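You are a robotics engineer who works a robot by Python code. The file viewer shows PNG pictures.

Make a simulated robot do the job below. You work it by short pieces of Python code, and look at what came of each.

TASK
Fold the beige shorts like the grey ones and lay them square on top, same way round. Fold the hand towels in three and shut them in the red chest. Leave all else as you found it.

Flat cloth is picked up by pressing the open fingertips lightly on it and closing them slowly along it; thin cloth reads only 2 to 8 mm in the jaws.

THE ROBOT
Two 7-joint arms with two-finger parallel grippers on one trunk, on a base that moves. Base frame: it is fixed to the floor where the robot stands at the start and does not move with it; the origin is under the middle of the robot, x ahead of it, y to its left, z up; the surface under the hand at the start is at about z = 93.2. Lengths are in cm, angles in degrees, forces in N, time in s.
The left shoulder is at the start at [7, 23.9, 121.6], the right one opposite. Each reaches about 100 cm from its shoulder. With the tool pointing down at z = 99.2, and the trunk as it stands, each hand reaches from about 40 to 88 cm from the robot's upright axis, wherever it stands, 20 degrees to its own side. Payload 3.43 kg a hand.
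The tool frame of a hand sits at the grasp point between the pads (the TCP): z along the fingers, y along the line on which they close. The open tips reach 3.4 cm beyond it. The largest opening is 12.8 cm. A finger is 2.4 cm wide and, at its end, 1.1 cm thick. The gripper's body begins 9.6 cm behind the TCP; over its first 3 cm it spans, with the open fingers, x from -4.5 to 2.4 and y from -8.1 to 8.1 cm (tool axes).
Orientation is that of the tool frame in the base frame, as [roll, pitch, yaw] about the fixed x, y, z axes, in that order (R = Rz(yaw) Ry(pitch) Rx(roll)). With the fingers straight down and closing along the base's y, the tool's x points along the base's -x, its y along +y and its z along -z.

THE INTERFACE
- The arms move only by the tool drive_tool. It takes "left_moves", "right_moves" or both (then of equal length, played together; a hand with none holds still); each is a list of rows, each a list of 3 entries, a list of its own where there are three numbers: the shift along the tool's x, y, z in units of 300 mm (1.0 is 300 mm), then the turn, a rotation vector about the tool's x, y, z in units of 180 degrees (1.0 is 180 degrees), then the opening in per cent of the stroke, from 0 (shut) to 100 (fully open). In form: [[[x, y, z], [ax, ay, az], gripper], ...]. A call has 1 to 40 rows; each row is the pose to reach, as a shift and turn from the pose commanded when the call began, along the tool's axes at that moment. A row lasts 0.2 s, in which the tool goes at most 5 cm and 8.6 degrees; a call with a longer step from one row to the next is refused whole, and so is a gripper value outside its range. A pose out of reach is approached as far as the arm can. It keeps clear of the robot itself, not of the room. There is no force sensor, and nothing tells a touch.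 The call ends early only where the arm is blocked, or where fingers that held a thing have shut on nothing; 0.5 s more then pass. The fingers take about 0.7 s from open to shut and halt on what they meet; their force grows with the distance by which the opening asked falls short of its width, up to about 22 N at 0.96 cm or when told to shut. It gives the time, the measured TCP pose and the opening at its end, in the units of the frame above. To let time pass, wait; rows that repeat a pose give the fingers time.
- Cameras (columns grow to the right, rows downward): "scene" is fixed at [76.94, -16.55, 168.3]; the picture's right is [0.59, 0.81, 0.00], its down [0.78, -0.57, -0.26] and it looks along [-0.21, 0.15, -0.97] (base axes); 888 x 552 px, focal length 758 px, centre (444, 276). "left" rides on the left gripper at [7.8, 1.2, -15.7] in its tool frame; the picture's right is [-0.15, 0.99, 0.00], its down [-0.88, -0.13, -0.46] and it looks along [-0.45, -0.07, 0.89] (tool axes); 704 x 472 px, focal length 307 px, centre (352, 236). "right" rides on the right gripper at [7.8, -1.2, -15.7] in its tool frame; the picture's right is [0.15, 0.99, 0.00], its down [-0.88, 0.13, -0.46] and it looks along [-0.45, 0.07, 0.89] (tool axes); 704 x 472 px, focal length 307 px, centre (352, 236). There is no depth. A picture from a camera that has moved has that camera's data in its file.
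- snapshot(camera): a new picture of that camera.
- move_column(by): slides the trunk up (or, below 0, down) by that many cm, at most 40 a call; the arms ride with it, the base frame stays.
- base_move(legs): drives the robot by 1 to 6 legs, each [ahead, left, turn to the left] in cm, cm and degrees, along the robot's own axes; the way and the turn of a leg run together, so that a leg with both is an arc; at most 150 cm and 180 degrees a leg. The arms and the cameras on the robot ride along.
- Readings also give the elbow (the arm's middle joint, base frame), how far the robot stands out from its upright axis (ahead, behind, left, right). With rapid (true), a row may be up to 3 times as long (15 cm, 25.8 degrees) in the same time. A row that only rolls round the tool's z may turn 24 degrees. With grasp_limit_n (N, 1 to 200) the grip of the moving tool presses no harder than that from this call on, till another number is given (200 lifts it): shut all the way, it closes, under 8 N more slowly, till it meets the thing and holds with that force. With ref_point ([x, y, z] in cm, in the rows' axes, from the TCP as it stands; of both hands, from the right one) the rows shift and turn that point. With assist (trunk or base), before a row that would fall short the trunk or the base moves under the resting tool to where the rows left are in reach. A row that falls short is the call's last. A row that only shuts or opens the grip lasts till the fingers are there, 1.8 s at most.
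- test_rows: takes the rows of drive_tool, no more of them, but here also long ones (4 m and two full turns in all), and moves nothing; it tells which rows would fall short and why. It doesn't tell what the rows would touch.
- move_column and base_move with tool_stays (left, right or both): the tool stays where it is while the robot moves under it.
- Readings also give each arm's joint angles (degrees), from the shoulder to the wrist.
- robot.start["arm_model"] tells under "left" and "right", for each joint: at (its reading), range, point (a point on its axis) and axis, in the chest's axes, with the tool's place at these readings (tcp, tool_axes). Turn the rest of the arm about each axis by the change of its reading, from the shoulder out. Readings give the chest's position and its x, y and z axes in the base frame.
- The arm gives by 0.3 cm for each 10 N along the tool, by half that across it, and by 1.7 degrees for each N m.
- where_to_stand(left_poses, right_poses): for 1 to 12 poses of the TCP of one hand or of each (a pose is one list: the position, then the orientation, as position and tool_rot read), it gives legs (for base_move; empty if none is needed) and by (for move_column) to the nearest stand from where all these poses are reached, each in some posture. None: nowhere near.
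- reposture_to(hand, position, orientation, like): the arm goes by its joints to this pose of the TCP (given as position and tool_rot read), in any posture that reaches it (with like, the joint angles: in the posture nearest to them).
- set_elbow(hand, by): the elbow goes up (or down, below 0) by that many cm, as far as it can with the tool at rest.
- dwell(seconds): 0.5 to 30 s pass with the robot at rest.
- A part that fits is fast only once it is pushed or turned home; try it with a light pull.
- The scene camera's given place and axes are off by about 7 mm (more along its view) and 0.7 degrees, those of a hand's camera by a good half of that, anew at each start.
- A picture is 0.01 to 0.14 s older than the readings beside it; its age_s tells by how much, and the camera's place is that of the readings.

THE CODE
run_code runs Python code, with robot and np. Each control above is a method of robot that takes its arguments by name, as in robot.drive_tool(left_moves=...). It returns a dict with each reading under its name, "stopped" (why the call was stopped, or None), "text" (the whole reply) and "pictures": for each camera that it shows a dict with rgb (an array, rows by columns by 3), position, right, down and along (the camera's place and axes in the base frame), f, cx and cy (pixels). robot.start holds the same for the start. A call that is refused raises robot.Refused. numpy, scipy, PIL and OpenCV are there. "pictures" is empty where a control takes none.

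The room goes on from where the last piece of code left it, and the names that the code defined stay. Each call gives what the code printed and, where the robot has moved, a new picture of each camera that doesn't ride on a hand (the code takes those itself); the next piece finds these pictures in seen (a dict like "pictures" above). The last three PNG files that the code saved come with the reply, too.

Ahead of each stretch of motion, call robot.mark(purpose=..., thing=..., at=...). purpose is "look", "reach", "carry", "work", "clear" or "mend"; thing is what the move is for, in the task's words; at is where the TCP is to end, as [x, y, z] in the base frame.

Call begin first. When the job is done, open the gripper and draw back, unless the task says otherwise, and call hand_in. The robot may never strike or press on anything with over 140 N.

Request:
begin()

```text
The code runs in /workdir/runs/start0.
time: 0.0
left_position: [61.19, 9.81, 115.43]
left_tool_rot: [-180.0, 0.0, -180.0]
left_gripper_width: 12.79
left_joint angles: [108.8, 25.5, -90.6, 92.3, -73.0, 96.6, -112.3]
left_elbow: [45.0, 39.4, 134.5]
right_position: [73.12, -7.05, 110.2]
right_tool_rot: [-180.0, -0.1, -180.0]
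right_gripper_width: 12.79
right_joint angles: [100.2, 13.4, -88.5, 63.1, -83.0, 97.7, -129.6]
right_elbow: [48.8, -30.7, 129.2]
trunk travel left (down, up): [-69.7, 24.3]
robot x, y, heading: [0.38, -0.11, 0.1]
stands out: [79.0, 30.0, 46.0, 38.0]
chest position: [0.61, 0.03, 121.6]
chest axes: [[1.0, 0.0, -0.005], [0.0, 1.0, -0.0003], [0.005, 0.0003, 1.0]]
at 0 s; pictures: scene
```

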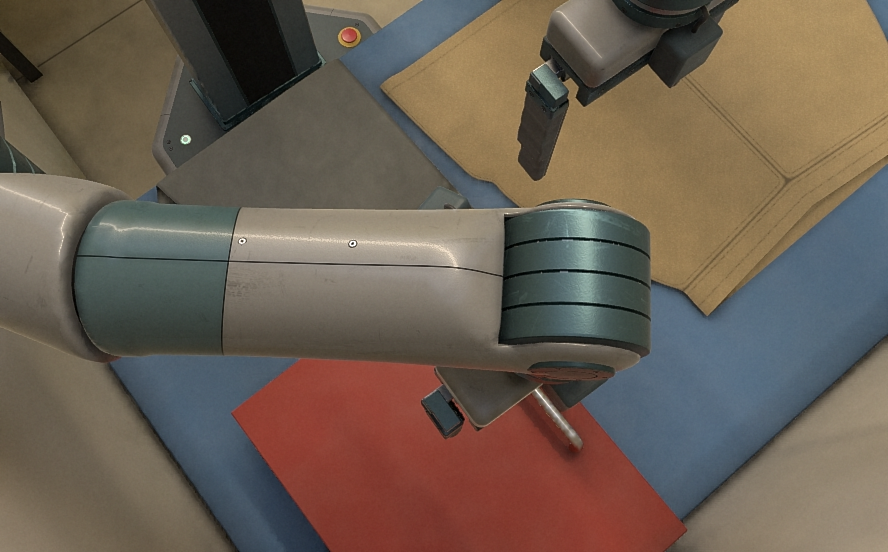

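```python
from PIL import Image
print(robot.start.keys())
print(robot.start['text'])
print(robot.start['arm_model'])
def save(p,name,scale=1):
    im=Image.fromarray(p['rgb'])
    if scale!=1: im=im.resize((int(im.width*scale),int(im.height*scale)),Image.LANCZOS)
    im.save(name)
P={}
for c in ['left','right','scene']:
    r=robot.snapshot(camera=c)
    p=r['pictures'][c]; P[c]=p
    print(c,{k:v for k,v in p.items() if k!='rgb'})
    save(p,c+'.png',1.5)
```

```text
dict_keys(['stopped', 'text', 'time', 'left_position', 'left_tool_rot', 'left_gripper_width', 'left_joint angles', 'left_elbow', 'right_position', 'right_tool_rot', 'right_gripper_width', 'right_joint angles', 'right_elbow', 'trunk travel left (down, up)', 'robot x, y, heading', 'stands out', 'chest position', 'chest axes', 'pictures', 'arm_model'])
time: 0.0
left_position: [61.19, 9.81, 115.43]
left_tool_rot: [-180.0, 0.0, -180.0]
left_gripper_width: 12.79
left_joint angles: [108.8, 25.5, -90.6, 92.3, -73.0, 96.6, -112.3]
left_elbow: [45.0, 39.4, 134.5]
right_position: [73.12, -7.05, 110.2]
right_tool_rot: [-180.0, -0.1, -180.0]
right_gripper_width: 12.79
right_joint angles: [100.2, 13.4, -88.5, 63.1, -83.0, 97.7, -129.6]
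right_elbow: [48.8, -30.7, 129.2]
trunk travel left (down, up): [-69.7, 24.3]
robot x, y, heading: [0.38, -0.11, 0.1]
stands out: [79.0, 30.0, 46.0, 38.0]
chest position: [0.61, 0.03, 121.6]
chest axes: [[1.0, 0.0, -0.005], [0.0, 1.0, -0.0003], [0.005, 0.0003, 1.0]]
{'left': {'at': [108.78, 25.48, -90.65, 92.27, -72.98, 96.56, -112.29], 'range': [[-66.0, 170.0], [-23.0, 147.0], [-147.0, 147.0], [2.0, 144.0], [-164.0, 164.0], [-115.0, 115.0], [-172.0, 172.0]], 'point': [[6.39, 16.29, 0.07], [6.39, 23.91, 0.08], [17.35, 29.44, 3.87], [44.28, 39.39, 13.14], [51.16, 30.78, 15.38], [59.77, 9.74, 18.08], [59.83, 9.74, 12.58]], 'axis': [[0.0, -1.0, -0.0003], [-0.3266, -0.0003, 0.9452], [-0.8532, -0.4301, -0.295], [0.322, 0.0105, -0.9467], [-0.3761, 0.919, -0.1178], [0.925, 0.3798, 0.0097], [-0.0103, -0.0003, 0.9999]], 'slides': [False, False, False, False, False, False, False], 'tcp': [60.02, 9.75, -5.52], 'tool_axes': [[-0.9999, -0.0006, -0.0103], [-0.0006, 1.0, 0.0003], [0.0103, 0.0003, -0.9999]]}, 'right': {'at': [100.16, 13.37, -88.54, 63.15, -83.02, 97.67, -129.64], 'range': [[-66.0, 170.0], [-23.0, 147.0], [-147.0, 147.0], [2.0, 144.0], [-164.0, 164.0], [-115.0, 115.0], [-172.0, 172.0]], 'point': [[6.39, -16.36, 0.06], [6.39, -23.98, 0.06], [18.68, -26.95, 2.33], [48.1, -30.71, 7.84], [57.35, -24.6, 9.76], [71.79, -7.13, 12.95], [71.84, -7.13, 7.45]], 'axis': [[0.0, -1.0, -0.0003], [0.1814, 0.0003, -0.9834], [0.9568, -0.2313, 0.1764], [-0.1871, -0.025, 0.982], [0.6309, 0.7632, 0.1396], [-0.7702, 0.6378, -0.0067], [0.0091, 0.0005, -1.0]], 'slides': [False, False, False, False, False, False, False], 'tcp': [72.01, -7.12, -10.65], 'tool_axes': [[-1.0, -0.0003, -0.0091], [-0.0003, 1.0, 0.0005], [0.0091, 0.0005, -1.0]]}}
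left {'position': array([ 53.47,  11.06, 131.17]), 'right': array([ 0.146 ,  0.9893, -0.001 ]), 'down': array([ 0.8805, -0.1295,  0.4561]), 'along': array([ 0.4511, -0.0675, -0.8899]), 'f': 307.2, 'cx': 352.0, 'cy': 236.0, 'age_s': 0.044}
right {'position': array([ 65.33,  -8.16, 125.92]), 'right': array([-1.465e-01,  9.892e-01, -8.000e-04]), 'down': array([0.881 , 0.1307, 0.4547]), 'along': array([ 0.45  ,  0.0659, -0.8906]), 'f': 307.2, 'cx': 352.0, 'cy': 236.0, 'age_s': 0.029}
scene {'position': array([ 76.94, -16.55, 168.3 ]), 'right': array([0.5897, 0.8076, 0.    ]), 'down': array([ 0.7797, -0.5693, -0.2605]), 'along': array([-0.2104,  0.1536, -0.9655]), 'f': 758.3, 'cx': 444.0, 'cy': 276.0, 'age_s': 0.059}
at 0 s; pictures: left.png, right.png, scene.png
```

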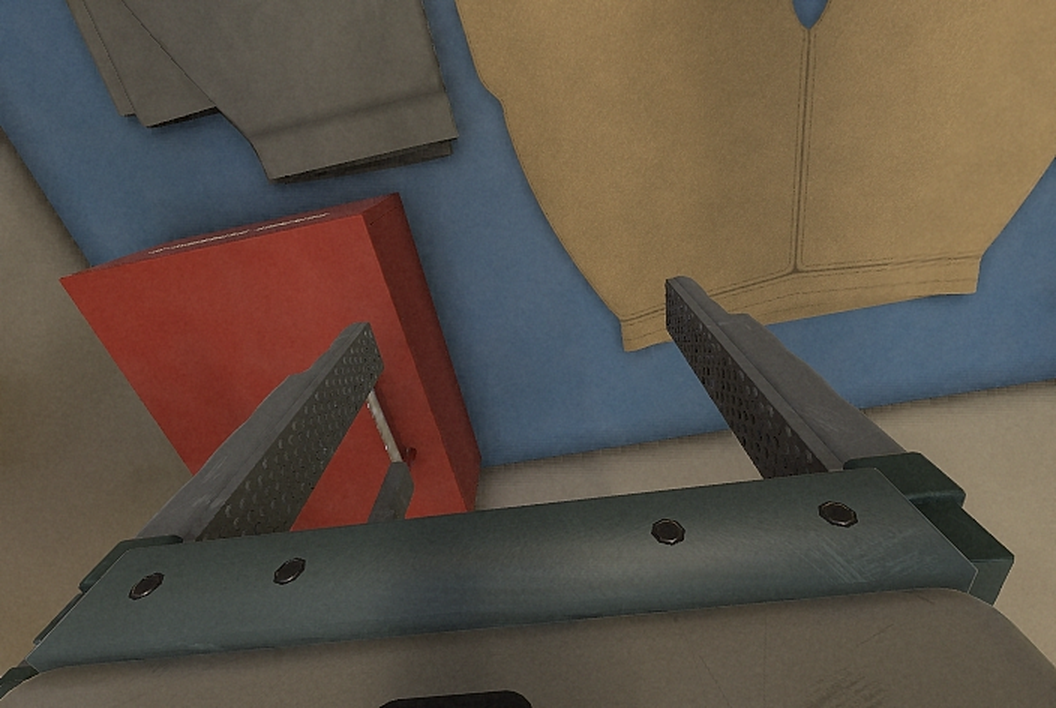

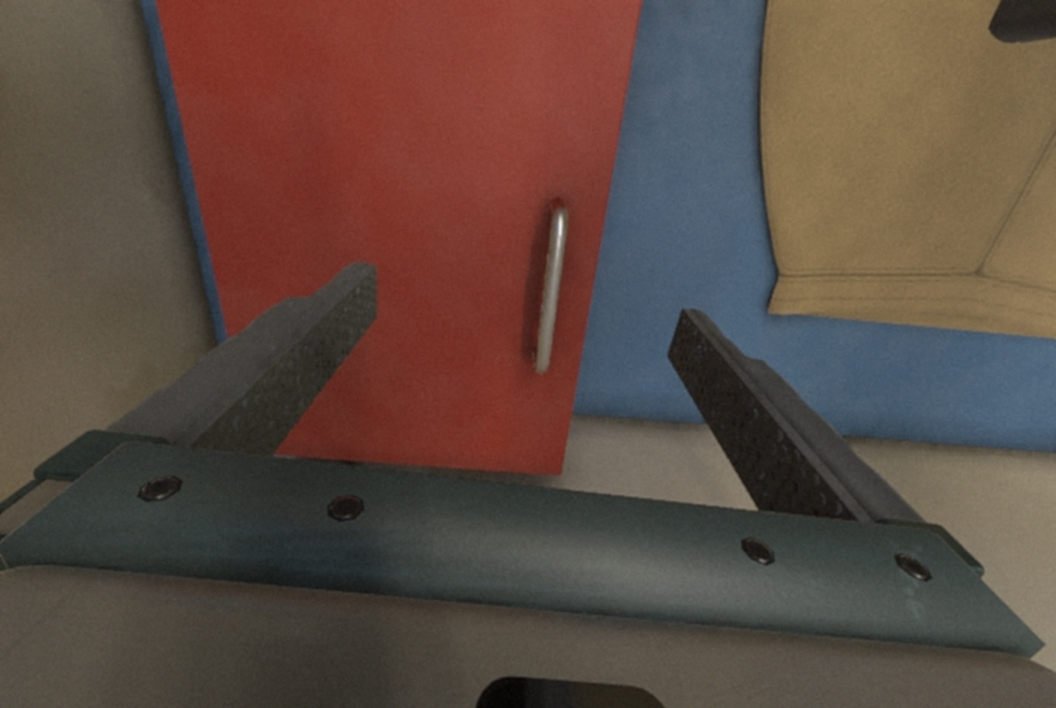

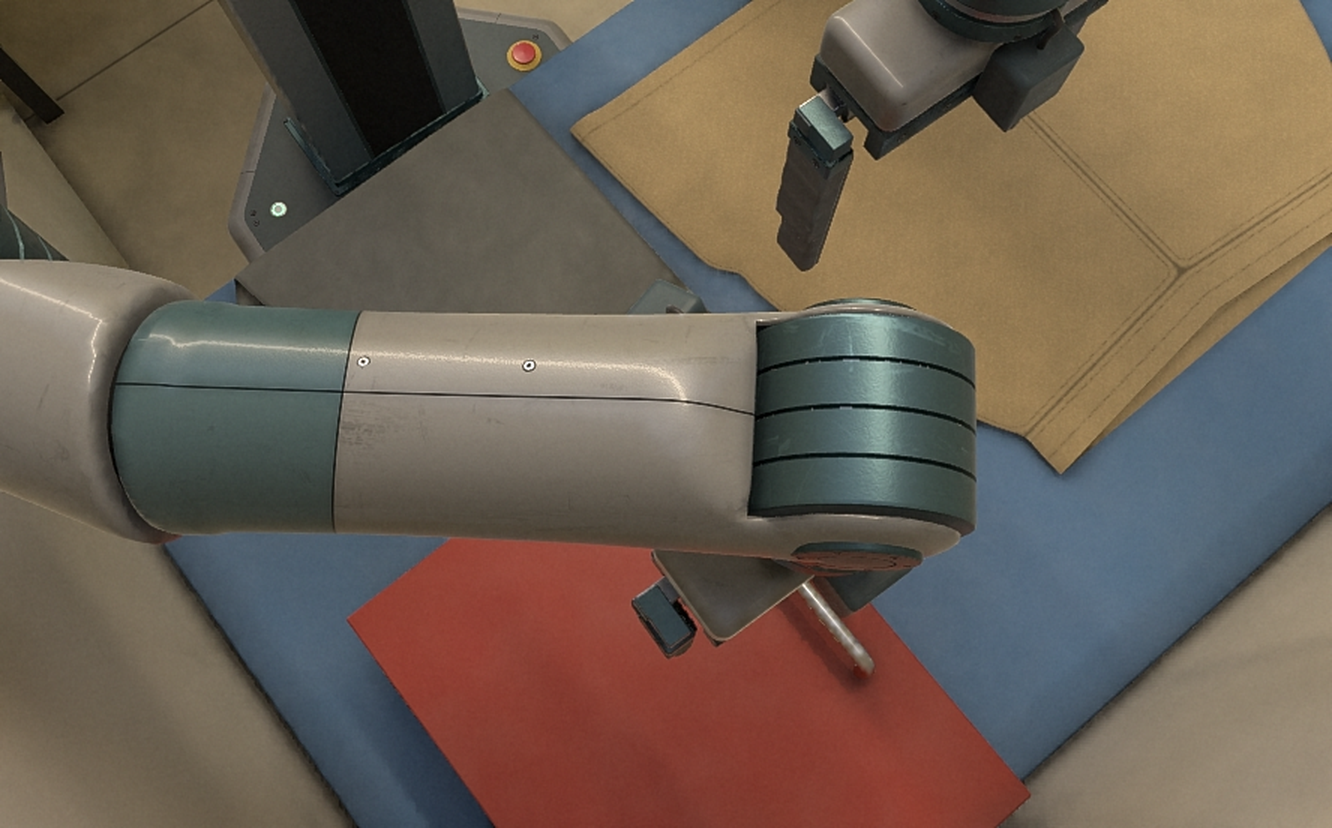

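```python
import numpy as np, cv2
from scipy.spatial.transform import Rotation as Rot
np.set_printoptions(precision=2,suppress=True)
def ray(p,u,v):
    d=np.array(p['along'])+np.array(p['right'])*(u-p['cx'])/p['f']+np.array(p['down'])*(v-p['cy'])/p['f']
    return np.array(p['position'],float),d/np.linalg.norm(d)
def onz(p,u,v,z):
    o,d=ray(p,u,v); return o+d*(z-o[2])/d[2]
def tri(obs):
    A=np.zeros((3,3));b=np.zeros(3);rs=[]
    for p,u,v in obs:
        o,d=ray(p,u,v);M=np.eye(3)-np.outer(d,d);A+=M;b+=M@o;rs.append((o,M))
    x=np.linalg.solve(A,b)
    return x,[round(float(np.linalg.norm(M@(x-o))),2) for o,M in rs]
def proj(p,X):
    X=np.asarray(X,float)-np.array(p['position'])
    z=X@np.array(p['along'])
    return np.stack([p['cx']+p['f']*(X@np.array(p['right']))/z,p['cy']+p['f']*(X@np.array(p['down']))/z],-1)
S,L,R=P['scene'],P['left'],P['right']
k=1/1.5
print('waist corner',tri([(S,1061*k,472*k),(L,625*k,351*k),(R,770*k,313*k)]))
print('waist mid',tri([(S,1181*k,268*k),(L,798*k,270*k),(R,981*k,273*k)]))
print('chest far-left corner',tri([(S,1030*k,796*k),(R,562*k,474*k)]))
print('chest near-right corner',tri([(S,348*k,620*k),(L,61*k,277*k)]))
print('handle end',tri([(S,868*k,672*k),(R,541*k,370*k)]))
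```

```text
waist corner (array([79.69, 19.07, 81.77]), [0.31, 0.21, 0.38])
waist mid (array([72.66, 38.7 , 81.14]), [0.25, 0.18, 0.36])
chest far-left corner (array([94.21, -0.68, 92.56]), [0.01, 0.01])
chest near-right corner (array([ 59.61, -29.5 ,  93.77]), [0.11, 0.11])
handle end (array([82.  , -4.66, 95.33]), [0.06, 0.06])
at 0 s; pictures: none, as the robot has not moved
```

```python
from PIL import ImageDraw
def ortho(p,z,x0,x1,y0,y1,s=8,grid=10):
    # picture: up = +x, left = +y
    H=int((x1-x0)*s);W=int((y1-y0)*s)
    xs=x1-(np.arange(H)+.5)/s; ys=y1-(np.arange(W)+.5)/s
    X=np.stack([np.repeat(xs[:,None],W,1),np.repeat(ys[None,:],H,0),np.full((H,W),z)],-1)
    uv=proj(p,X).astype(np.float32)
    zz=(X-np.array(p['position']))@np.array(p['along'])
    uv[zz<=0]=-10
    im=cv2.remap(p['rgb'],uv[...,0]-.5,uv[...,1]-.5,cv2.INTER_CUBIC)
    im=Image.fromarray(im);d=ImageDraw.Draw(im,'RGBA')
    if grid:
        for x in range(int(np.ceil(x0/grid)*grid),int(x1)+1,grid):
            d.line([(0,(x1-x)*s),(W,(x1-x)*s)],fill=(255,255,255,60));d.text((2,(x1-x)*s),str(x),fill=(255,255,0))
        for y in range(int(np.ceil(y0/grid)*grid),int(y1)+1,grid):
            d.line([((y1-y)*s,0),((y1-y)*s,H)],fill=(255,255,255,60));d.text(((y1-y)*s+2,2),str(y),fill=(255,255,0))
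    return im
ortho(S,81,10,110,-60,90).save('a.png')
ortho(L,81,10,110,-60,90).save('b.png')
ortho(R,81,10,110,-60,90).save('c.png')
```

```text
at 0 s; pictures: a.png, b.png, c.png
```

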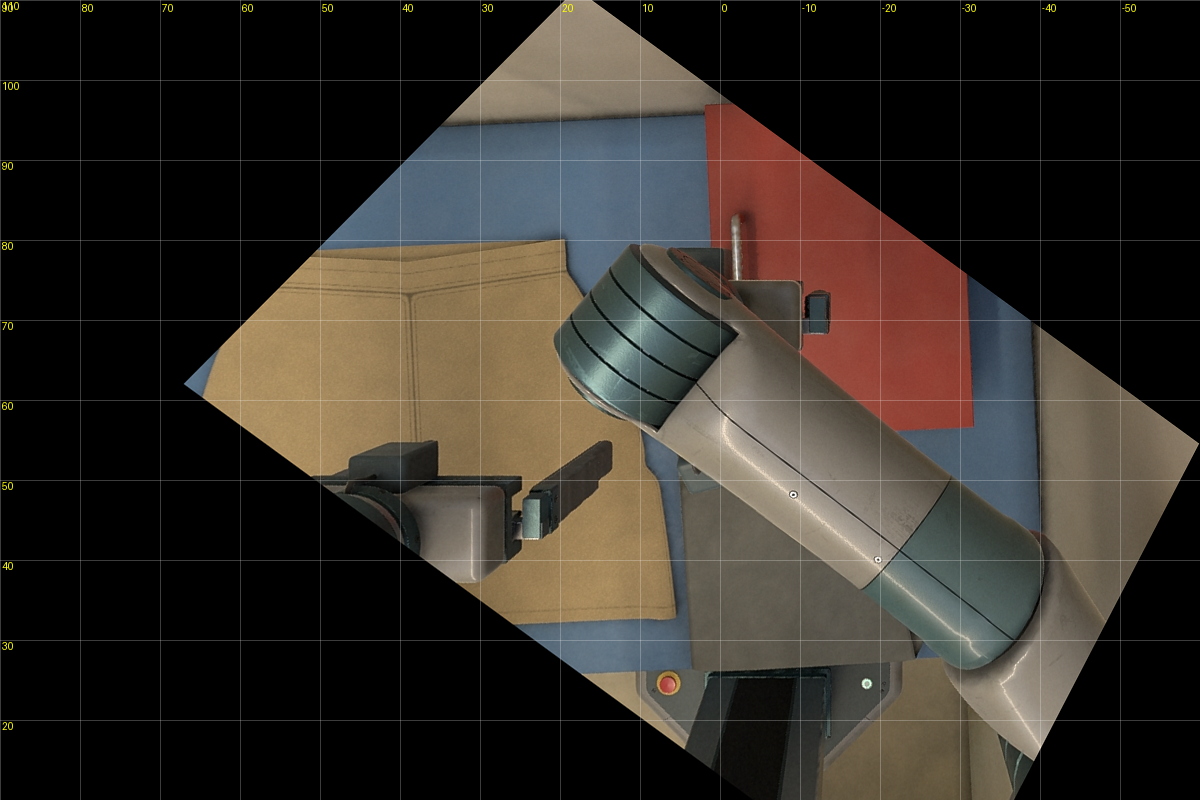

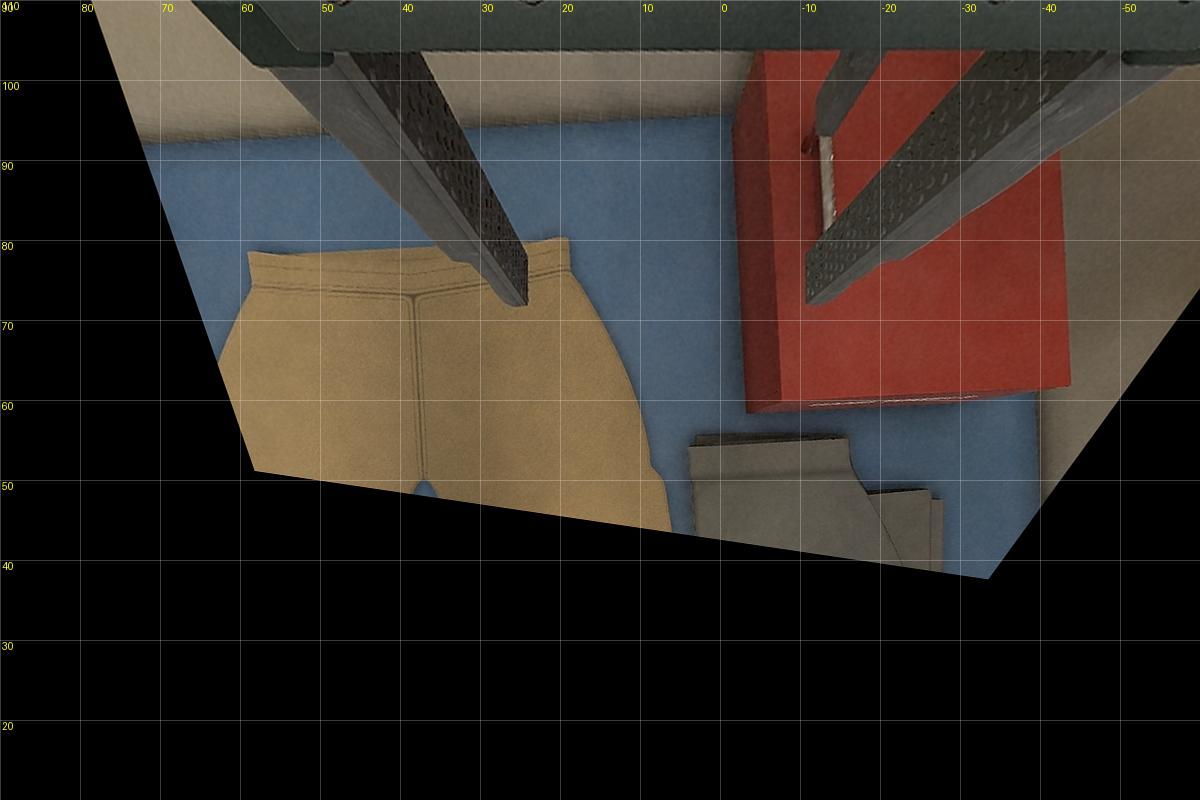

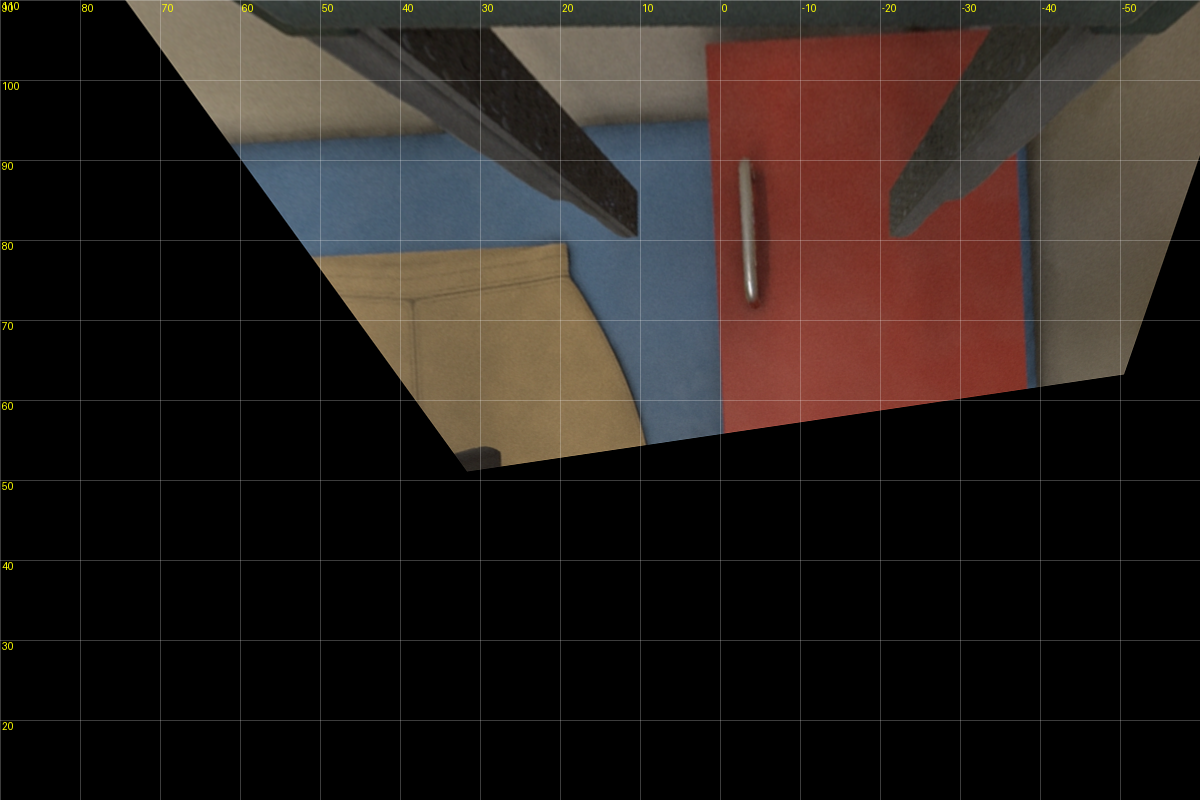

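```python
from scipy.spatial.transform import Slerp
from scipy.interpolate import PchipInterpolator
RD=Rot.from_euler('xyz',[180,0,180],degrees=True)
def Rz(a): return Rot.from_euler('z',a,degrees=True)
def Rx(a): return Rot.from_euler('x',a,degrees=True)
def Ry(a): return Rot.from_euler('y',a,degrees=True)
CMD={}; LAST={}
def sync(r,hands=('left','right')):
    for h in hands:
        g=CMD[h][2] if h in CMD else 100.
        CMD[h]=[np.array(r[h+'_position'],float),Rot.from_euler('xyz',r[h+'_tool_rot'],degrees=True),g]
sync(robot.start); LAST.update(robot.start)
def show(r):
    LAST.update(r)
    print('t',r['time'],'stopped',r['stopped'],'base',r['robot x, y, heading'],'chest',r['chest position'],'out',r['stands out'])
    for h in ('left','right'):
        print(' ',h,r[h+'_position'],r[h+'_tool_rot'],'w',r[h+'_gripper_width'],'elb',r[h+'_elbow'],'q',r[h+'_joint angles'])
def torows(h,poses):
    p0,R0,_=CMD[h]
    return [[(R0.inv().apply(np.array(p)-p0)/30).tolist(),((R0.inv()*Rr).as_rotvec()/np.pi).tolist(),float(np.clip(g,0,100))] for p,Rr,g in poses]
def path(h,wps,n=None,v=4.2,w=7.5,ease=True,start=None):
    """smooth path through waypoints (p,R,g); None keeps the previous value"""
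    cur=start or CMD[h]; W=[list(cur)]
    for wp in wps:
        wp=list(wp)+[None]*(3-len(wp))
        W.append([np.array(wp[0],float) if wp[0] is not None else W[-1][0], wp[1] if wp[1] is not None else W[-1][1], wp[2] if wp[2] is not None else W[-1][2]])
    d=[max(np.linalg.norm(b[0]-a[0])/v,np.degrees((a[1].inv()*b[1]).magnitude())/w,0.3) for a,b in zip(W,W[1:])]
    T=np.r_[0,np.cumsum(d)]
    ip=PchipInterpolator(T,np.array([a[0] for a in W])); sl=Slerp(T,Rot.concatenate([a[1] for a in W]))
    m=n or int(np.ceil(T[-1]*(1.1 if ease else 1)))
    while True:
        s=np.arange(1,m+1)/m
        if ease: s=s-0.35*np.sin(2*np.pi*s)/(2*np.pi)
        t=np.clip(s*T[-1],0,T[-1])
        out=[(ip(a),sl(a),float(np.interp(a,T,[x[2] for x in W]))) for a in t]
        al=[cur]+out
        ok=all(np.linalg.norm(b[0]-a[0])<4.9 and np.degrees((a[1].inv()*b[1]).magnitude())<8.4 for a,b in zip(al,al[1:]))
        if ok or n: return out
        m+=1
def both(lw,rw,**k):
    n=max(len(path('left',lw,**k)),len(path('right',rw,**k)))
    return path('left',lw,n=n,**k),path('right',rw,n=n,**k)
def test(left=None,right=None):
    a={}
    if left: a['left_moves']=torows('left',left)
    if right: a['right_moves']=torows('right',right)
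    r=robot.test_rows(**a); print(r['text']); return r
def drive(left=None,right=None,**kw):
    n=len(left or right); r=None
    for i in range(0,n,40):
        a={}
        if left: a['left_moves']=torows('left',left[i:i+40])
        if right: a['right_moves']=torows('right',right[i:i+40])
        r=robot.drive_tool(**a,**kw)
        for h,q in (('left',left),('right',right)):
            if q: CMD[h]=list(q[i:i+40][-1])
        if r['stopped']:
            print(r['text']); sync(r,[h for h,q in (('left',left),('right',right)) if q]); break
    show(r); return r
def snap(c,name=None,scale=1.5):
    p=robot.snapshot(camera=c)['pictures'][c]
    if name: save(p,name,scale)
    return p
print(onz(S,85,172,0),onz(S,10,75,0),onz(S,40,78,0),onz(S,120,370,81),onz(S,235,550,81))
Rl=Rx(18)*Rz(85)*RD
lp=path('left',[((52,36,132),Rl)])
print(len(lp)); r=test(left=lp); print(r.keys())
```

```text
[-31.04 -43.82   0.  ] [-64.72 -46.16   0.  ] [-59.61 -40.56   0.  ] [ 44.94 -39.48  81.  ] [ 69.43 -39.18  81.  ]
14
every row is in reach
dict_keys(['stopped', 'text', 'every row is in reach', 'pictures'])
at 0 s; pictures: scene
```

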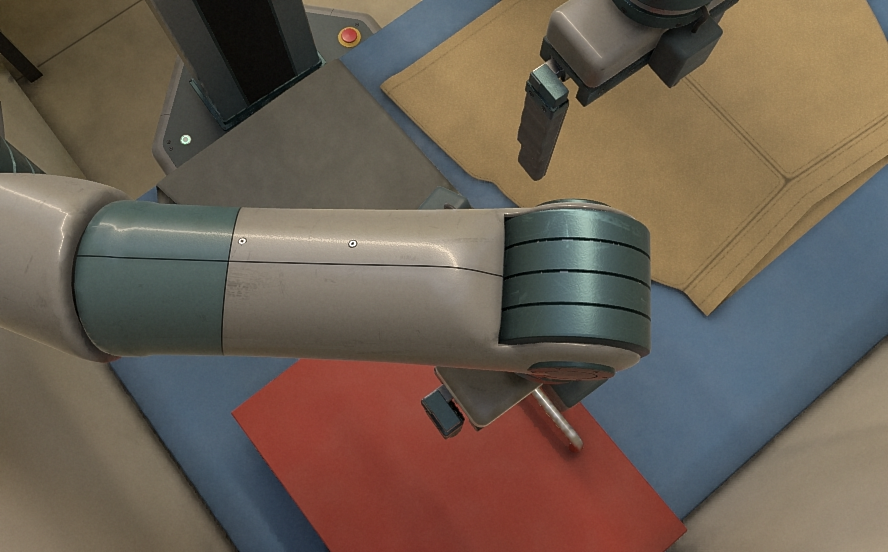

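```python
robot.mark(purpose='look',thing='hand towels',at=[54,36,126])
lp=path('left',[((54,36,126),Rl)])
r=drive(left=lp)
L1=snap('left','left.png')
ortho(L1,81,-20,110,0,220,s=5).save('a.png')
```

```text
t 3.5 stopped None base [0.38, -0.11, 0.1] chest [0.55, 0.13, 121.6] out [79.0, 30.0, 61.0, 38.0]
  left [53.97, 36.1, 125.93] [178.5, 18.0, -95.1] w 12.79 elb [29.6, 52.4, 144.6] q [138.1, 45.4, -116.4, 101.8, -69.1, 107.3, -47.4]
  right [73.13, -6.95, 110.19] [-179.9, -0.1, -180.0] w 12.79 elb [48.8, -30.6, 129.2] q [100.1, 13.2, -88.6, 62.8, -83.0, 97.7, -129.9]
at 3 s; pictures: scene, left.png, a.png
```

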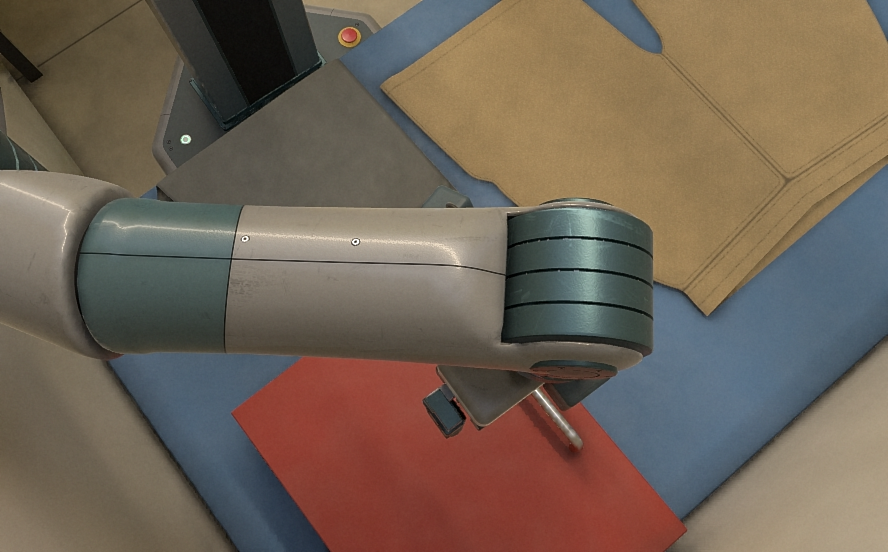

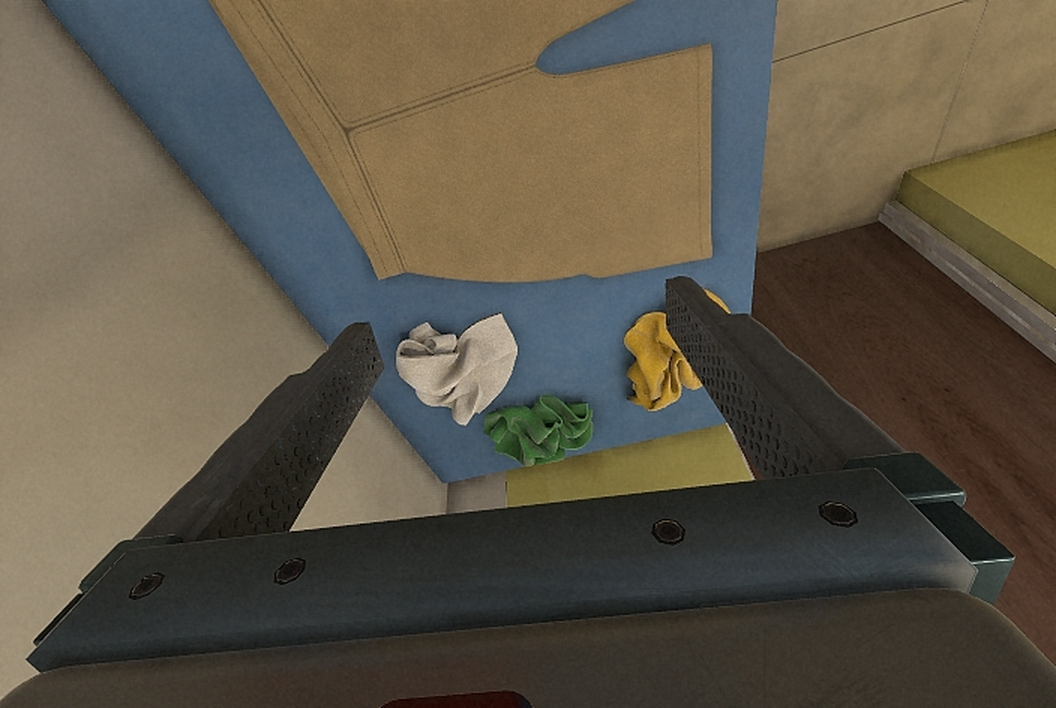

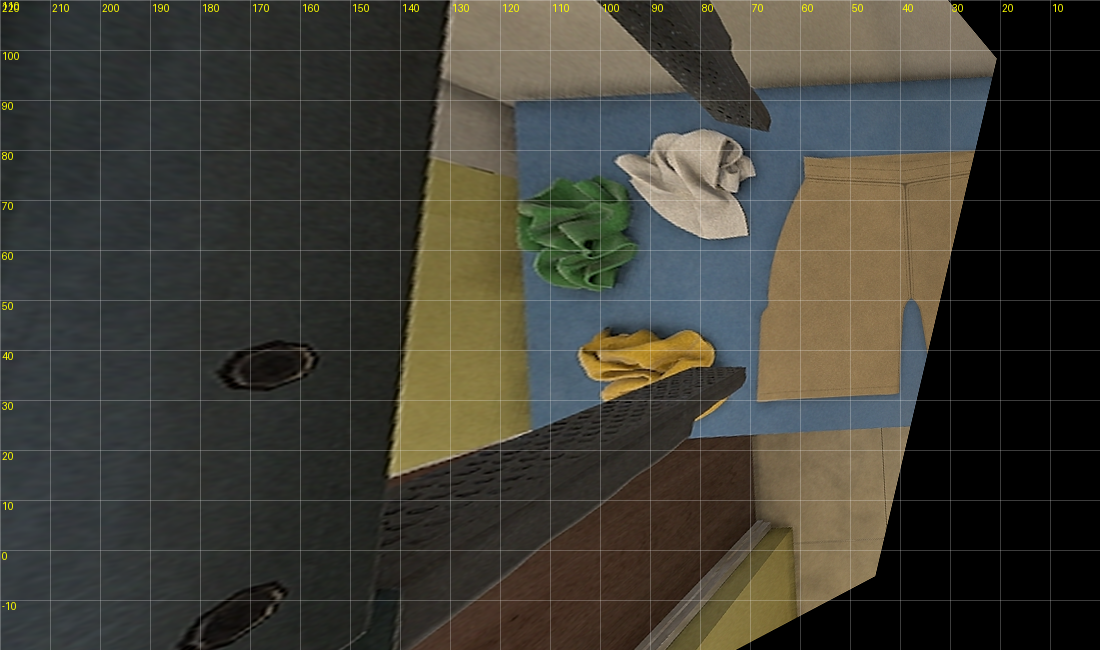

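```python
def crop(p,u0,v0,u1,v1,s=4,gain=1.0,gamma=1.0):
    a=p['rgb'][int(v0):int(v1),int(u0):int(u1)].astype(np.float32)/255
    a=np.clip((a*gain),0,1)**gamma
    im=Image.fromarray((a*255).astype(np.uint8))
    return im.resize((int(im.width*s),int(im.height*s)),Image.BICUBIC)
crop(L,30,0,330,140,4,2.0).save('a.png')
crop(L1,250,170,520,330,5,1.3).save('b.png')
S1=seen['scene']
crop(S1,140,40,500,230,3.5,1.8).save('c.png')
print(onz(L1,757/1.5,252/1.5,0),onz(L1,880/1.5,220/1.5,0),onz(L1,1050/1.5,362/1.5,0))
```

```text
[-18.37 133.38   0.  ] [-60.03 131.36   0.  ] [-170.33  238.68    0.  ]
at 3 s; pictures: a.png, b.png, c.png
```

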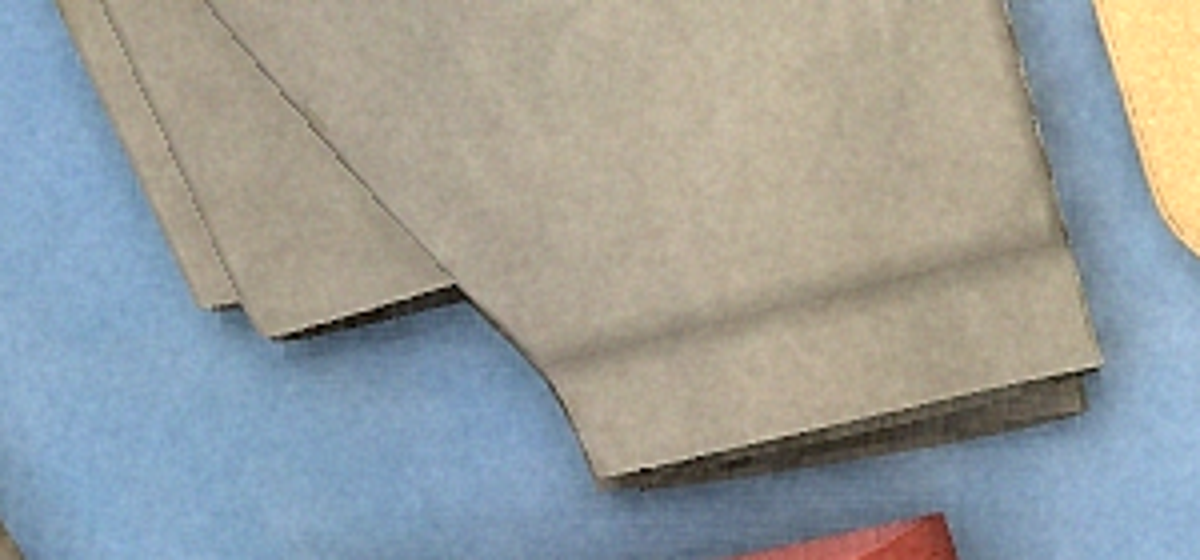

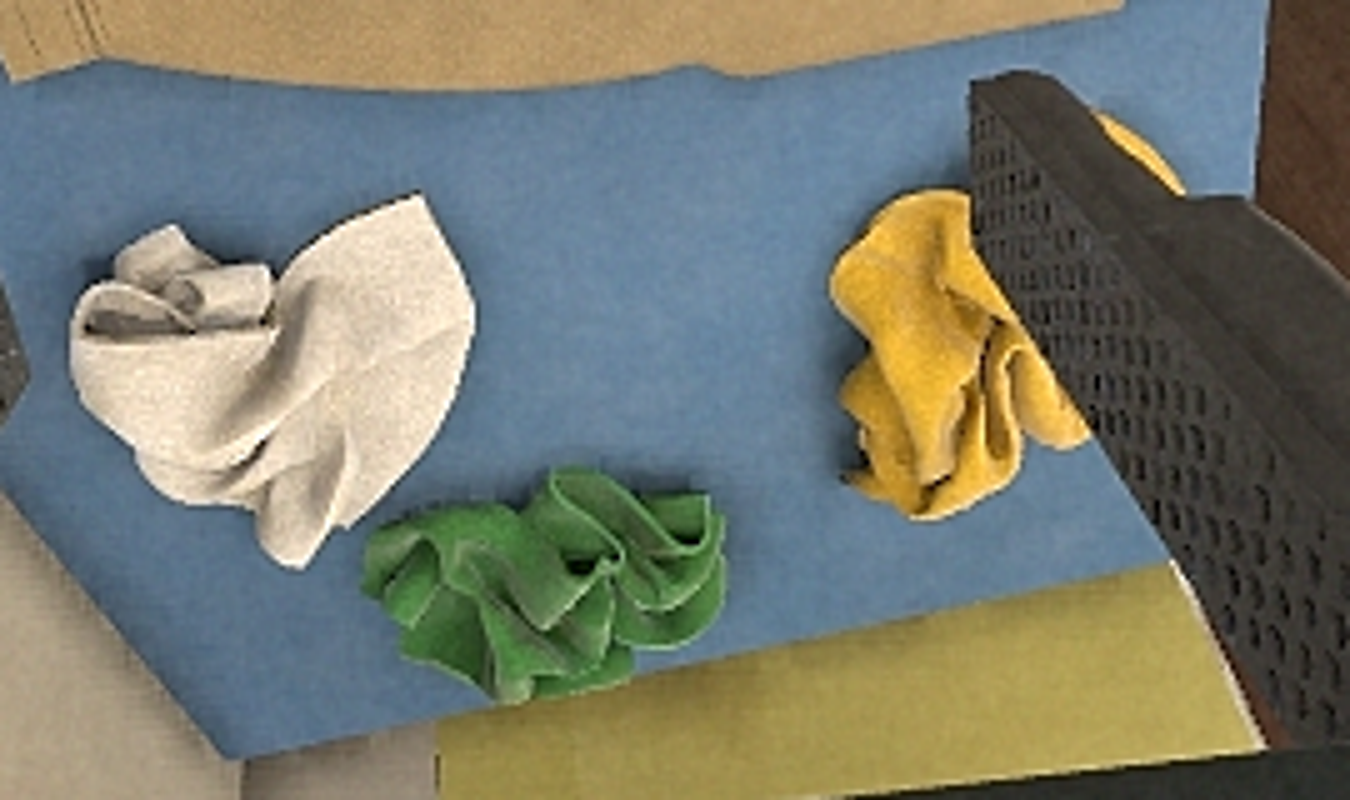

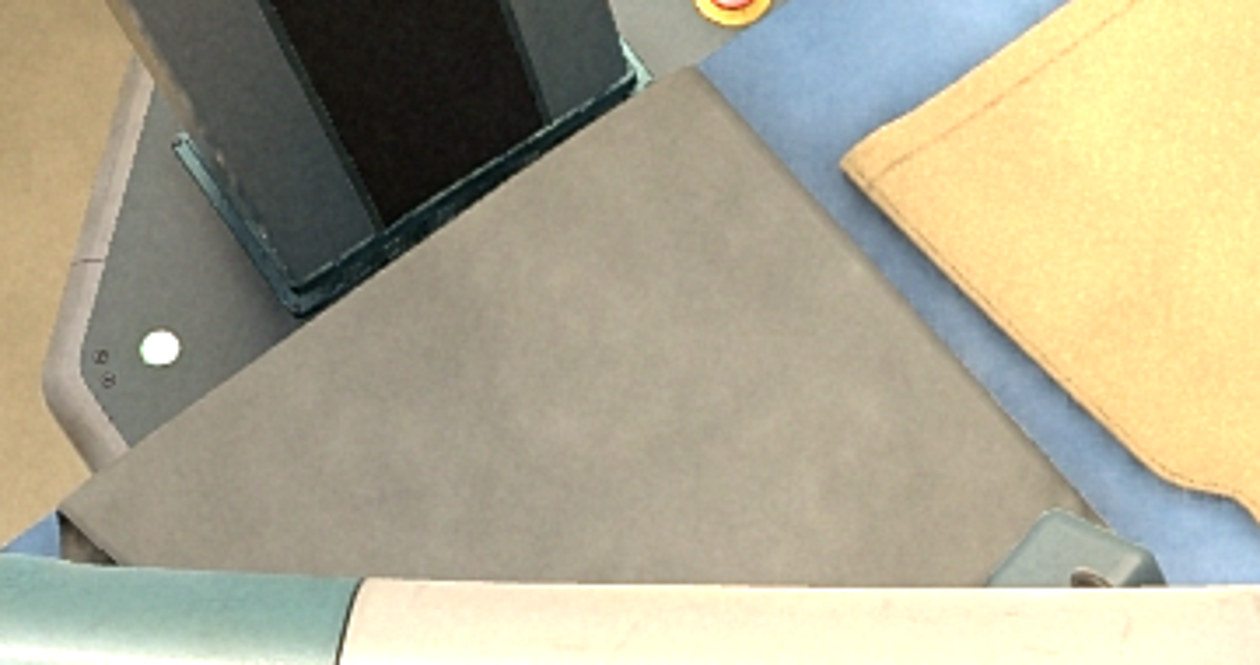

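```python
robot.mark(purpose='reach',thing='beige shorts',at=[70,33,110])
r=robot.base_move(legs=[[-4,37,2.4]]); show(r); sync(r)
S2=snap('scene'); L2=snap('left','left.png'); R2=snap('right')
ortho(S2,83,20,65,-40,15,s=20,grid=5).save('a.png')
ortho(L2,83,20,95,60,125,s=14,grid=5).save('b.png')
```

```text
t 6.7 stopped None base [-4.63, 36.76, 3.3] chest [-4.34, 36.85, 121.6] out [79.0, 30.0, 61.0, 38.0]
  left [47.06, 75.61, 125.98] [178.4, 17.9, -92.1] w 12.79 elb [21.8, 90.7, 144.6] q [138.1, 45.4, -116.3, 101.7, -69.0, 107.4, -47.5]
  right [68.53, 33.68, 110.2] [180.0, -0.1, -176.9] w 12.79 elb [45.5, 8.8, 129.2] q [100.1, 13.3, -88.6, 62.8, -83.0, 97.7, -129.9]
at 7 s; pictures: scene, left.png, a.png, b.png
```

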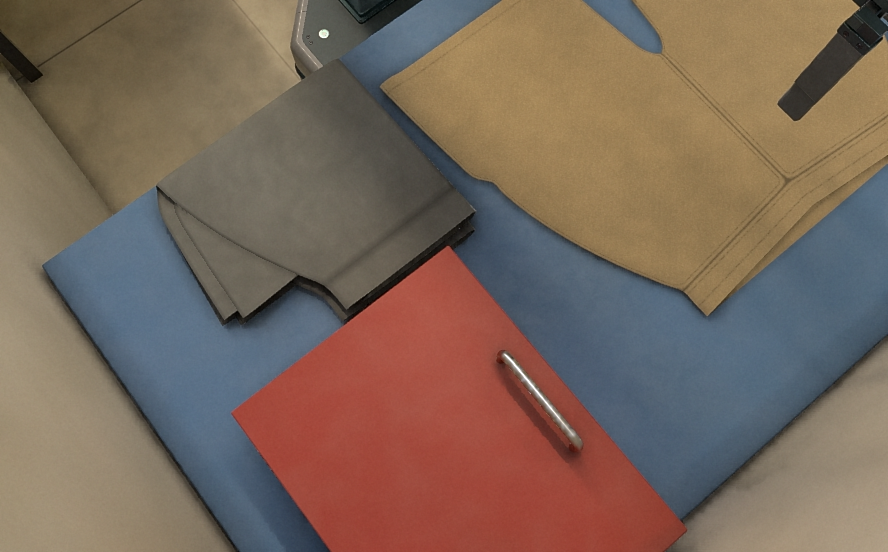

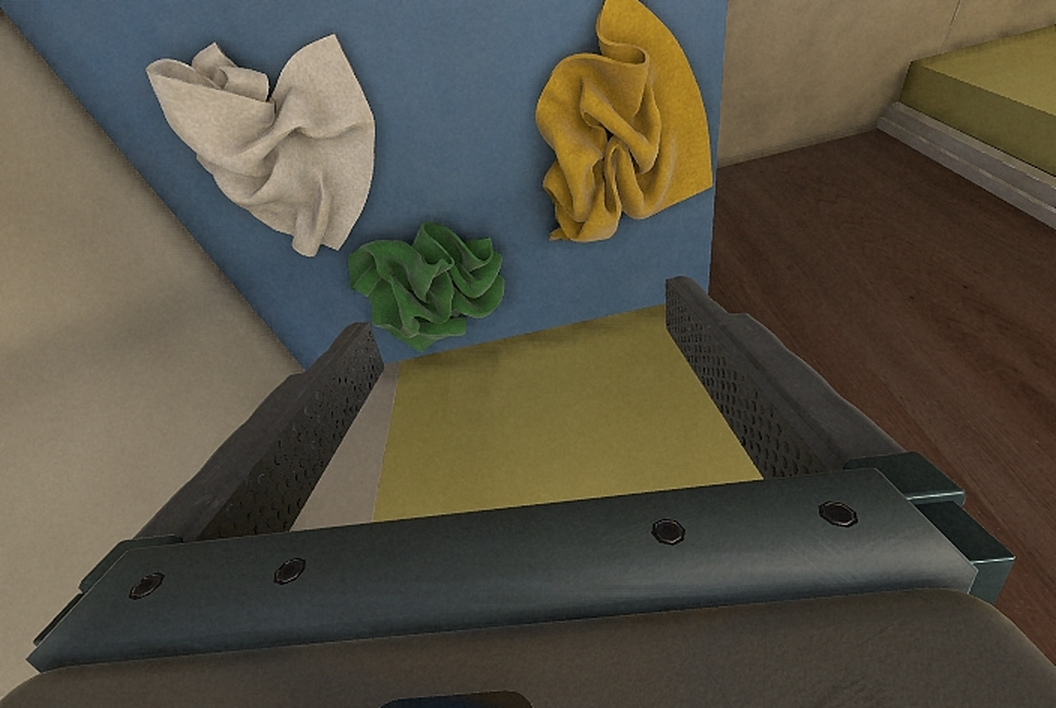

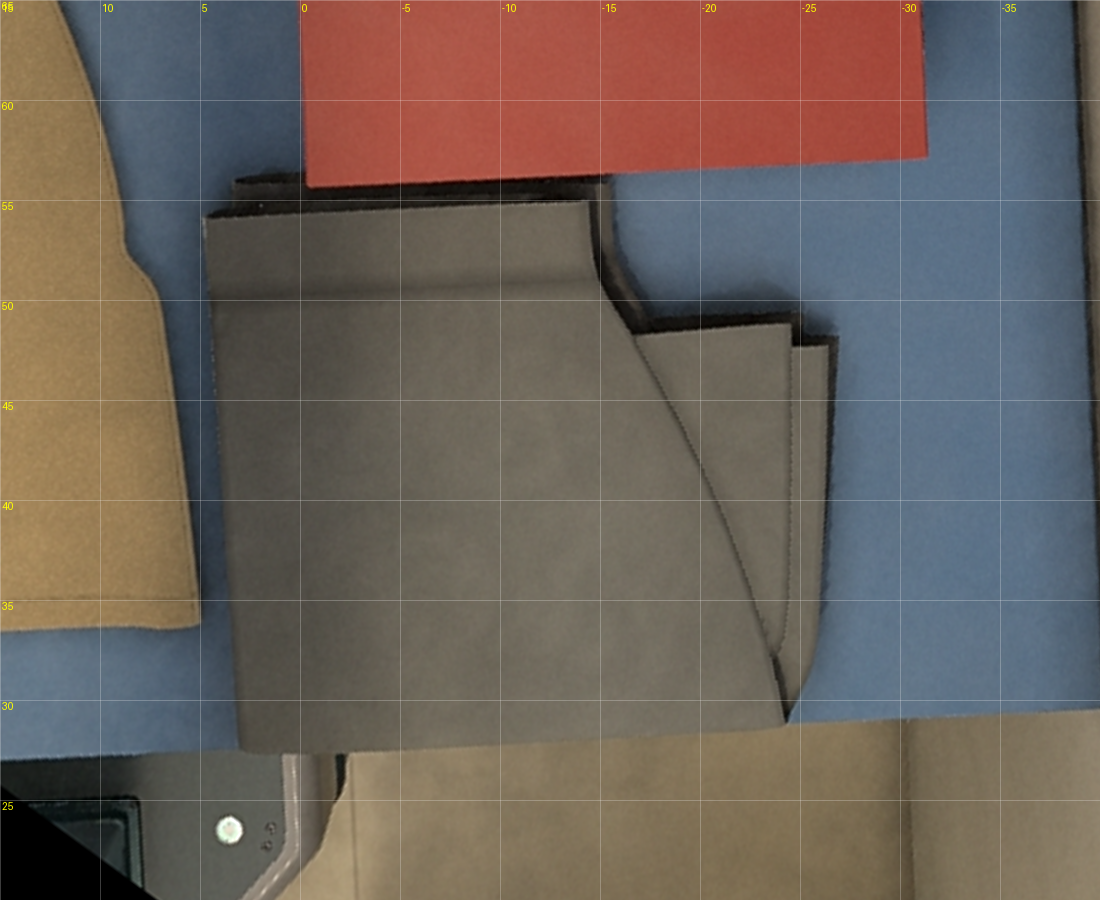

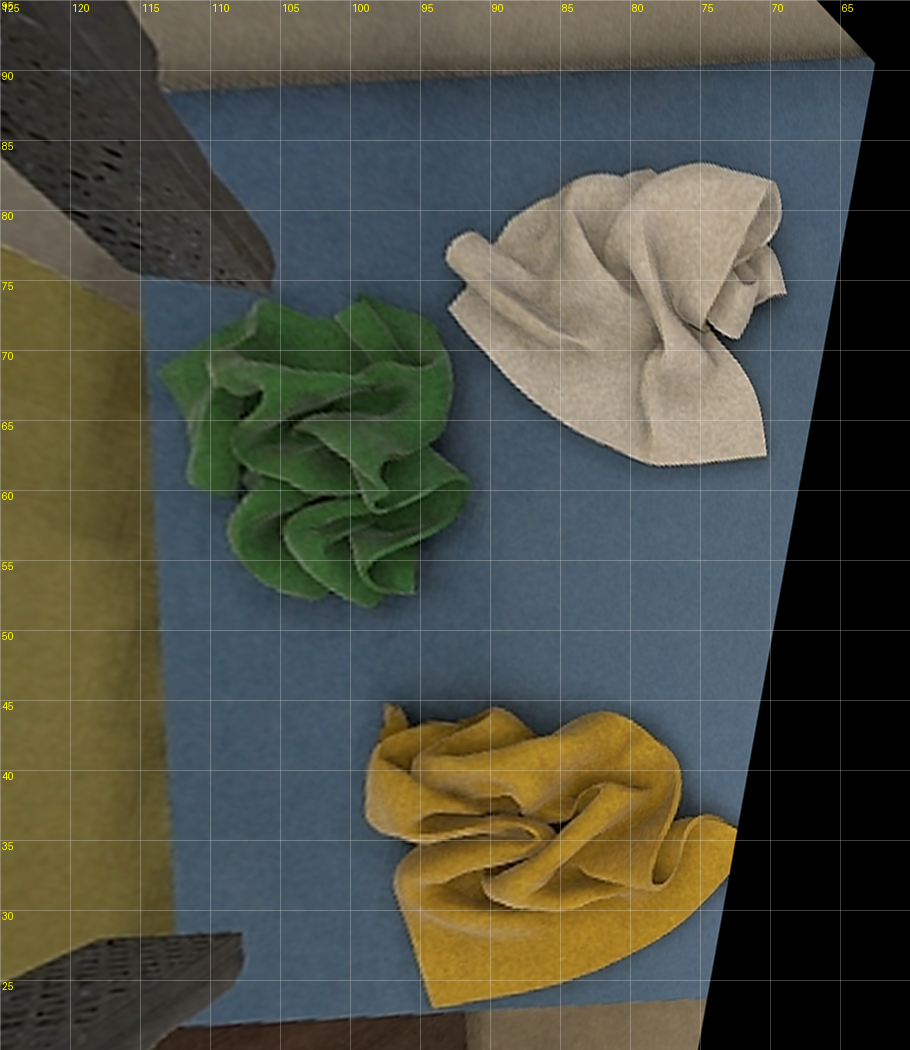

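```python
# average a few standing pictures to cut the grain
def avgsnap(c,n=6):
    ps=[robot.snapshot(camera=c)['pictures'][c] for i in range(n)]
    p=dict(ps[-1]); p['rgb']=np.mean([q['rgb'].astype(np.float32) for q in ps],0).round().astype(np.uint8); return p
S2=avgsnap('scene')
crop(S2,320,160,500,340,7,2.2,0.7).save('a.png')
crop(S2,140,160,370,340,6,2.2,0.7).save('b.png')
crop(L,150,60,320,135,8,2.2,0.7).save('c.png')
print(robot.snapshot(camera='scene')['time'] if 'time' in robot.snapshot(camera='scene') else '')
```

```text
at 7 s; pictures: a.png, b.png, c.png
```

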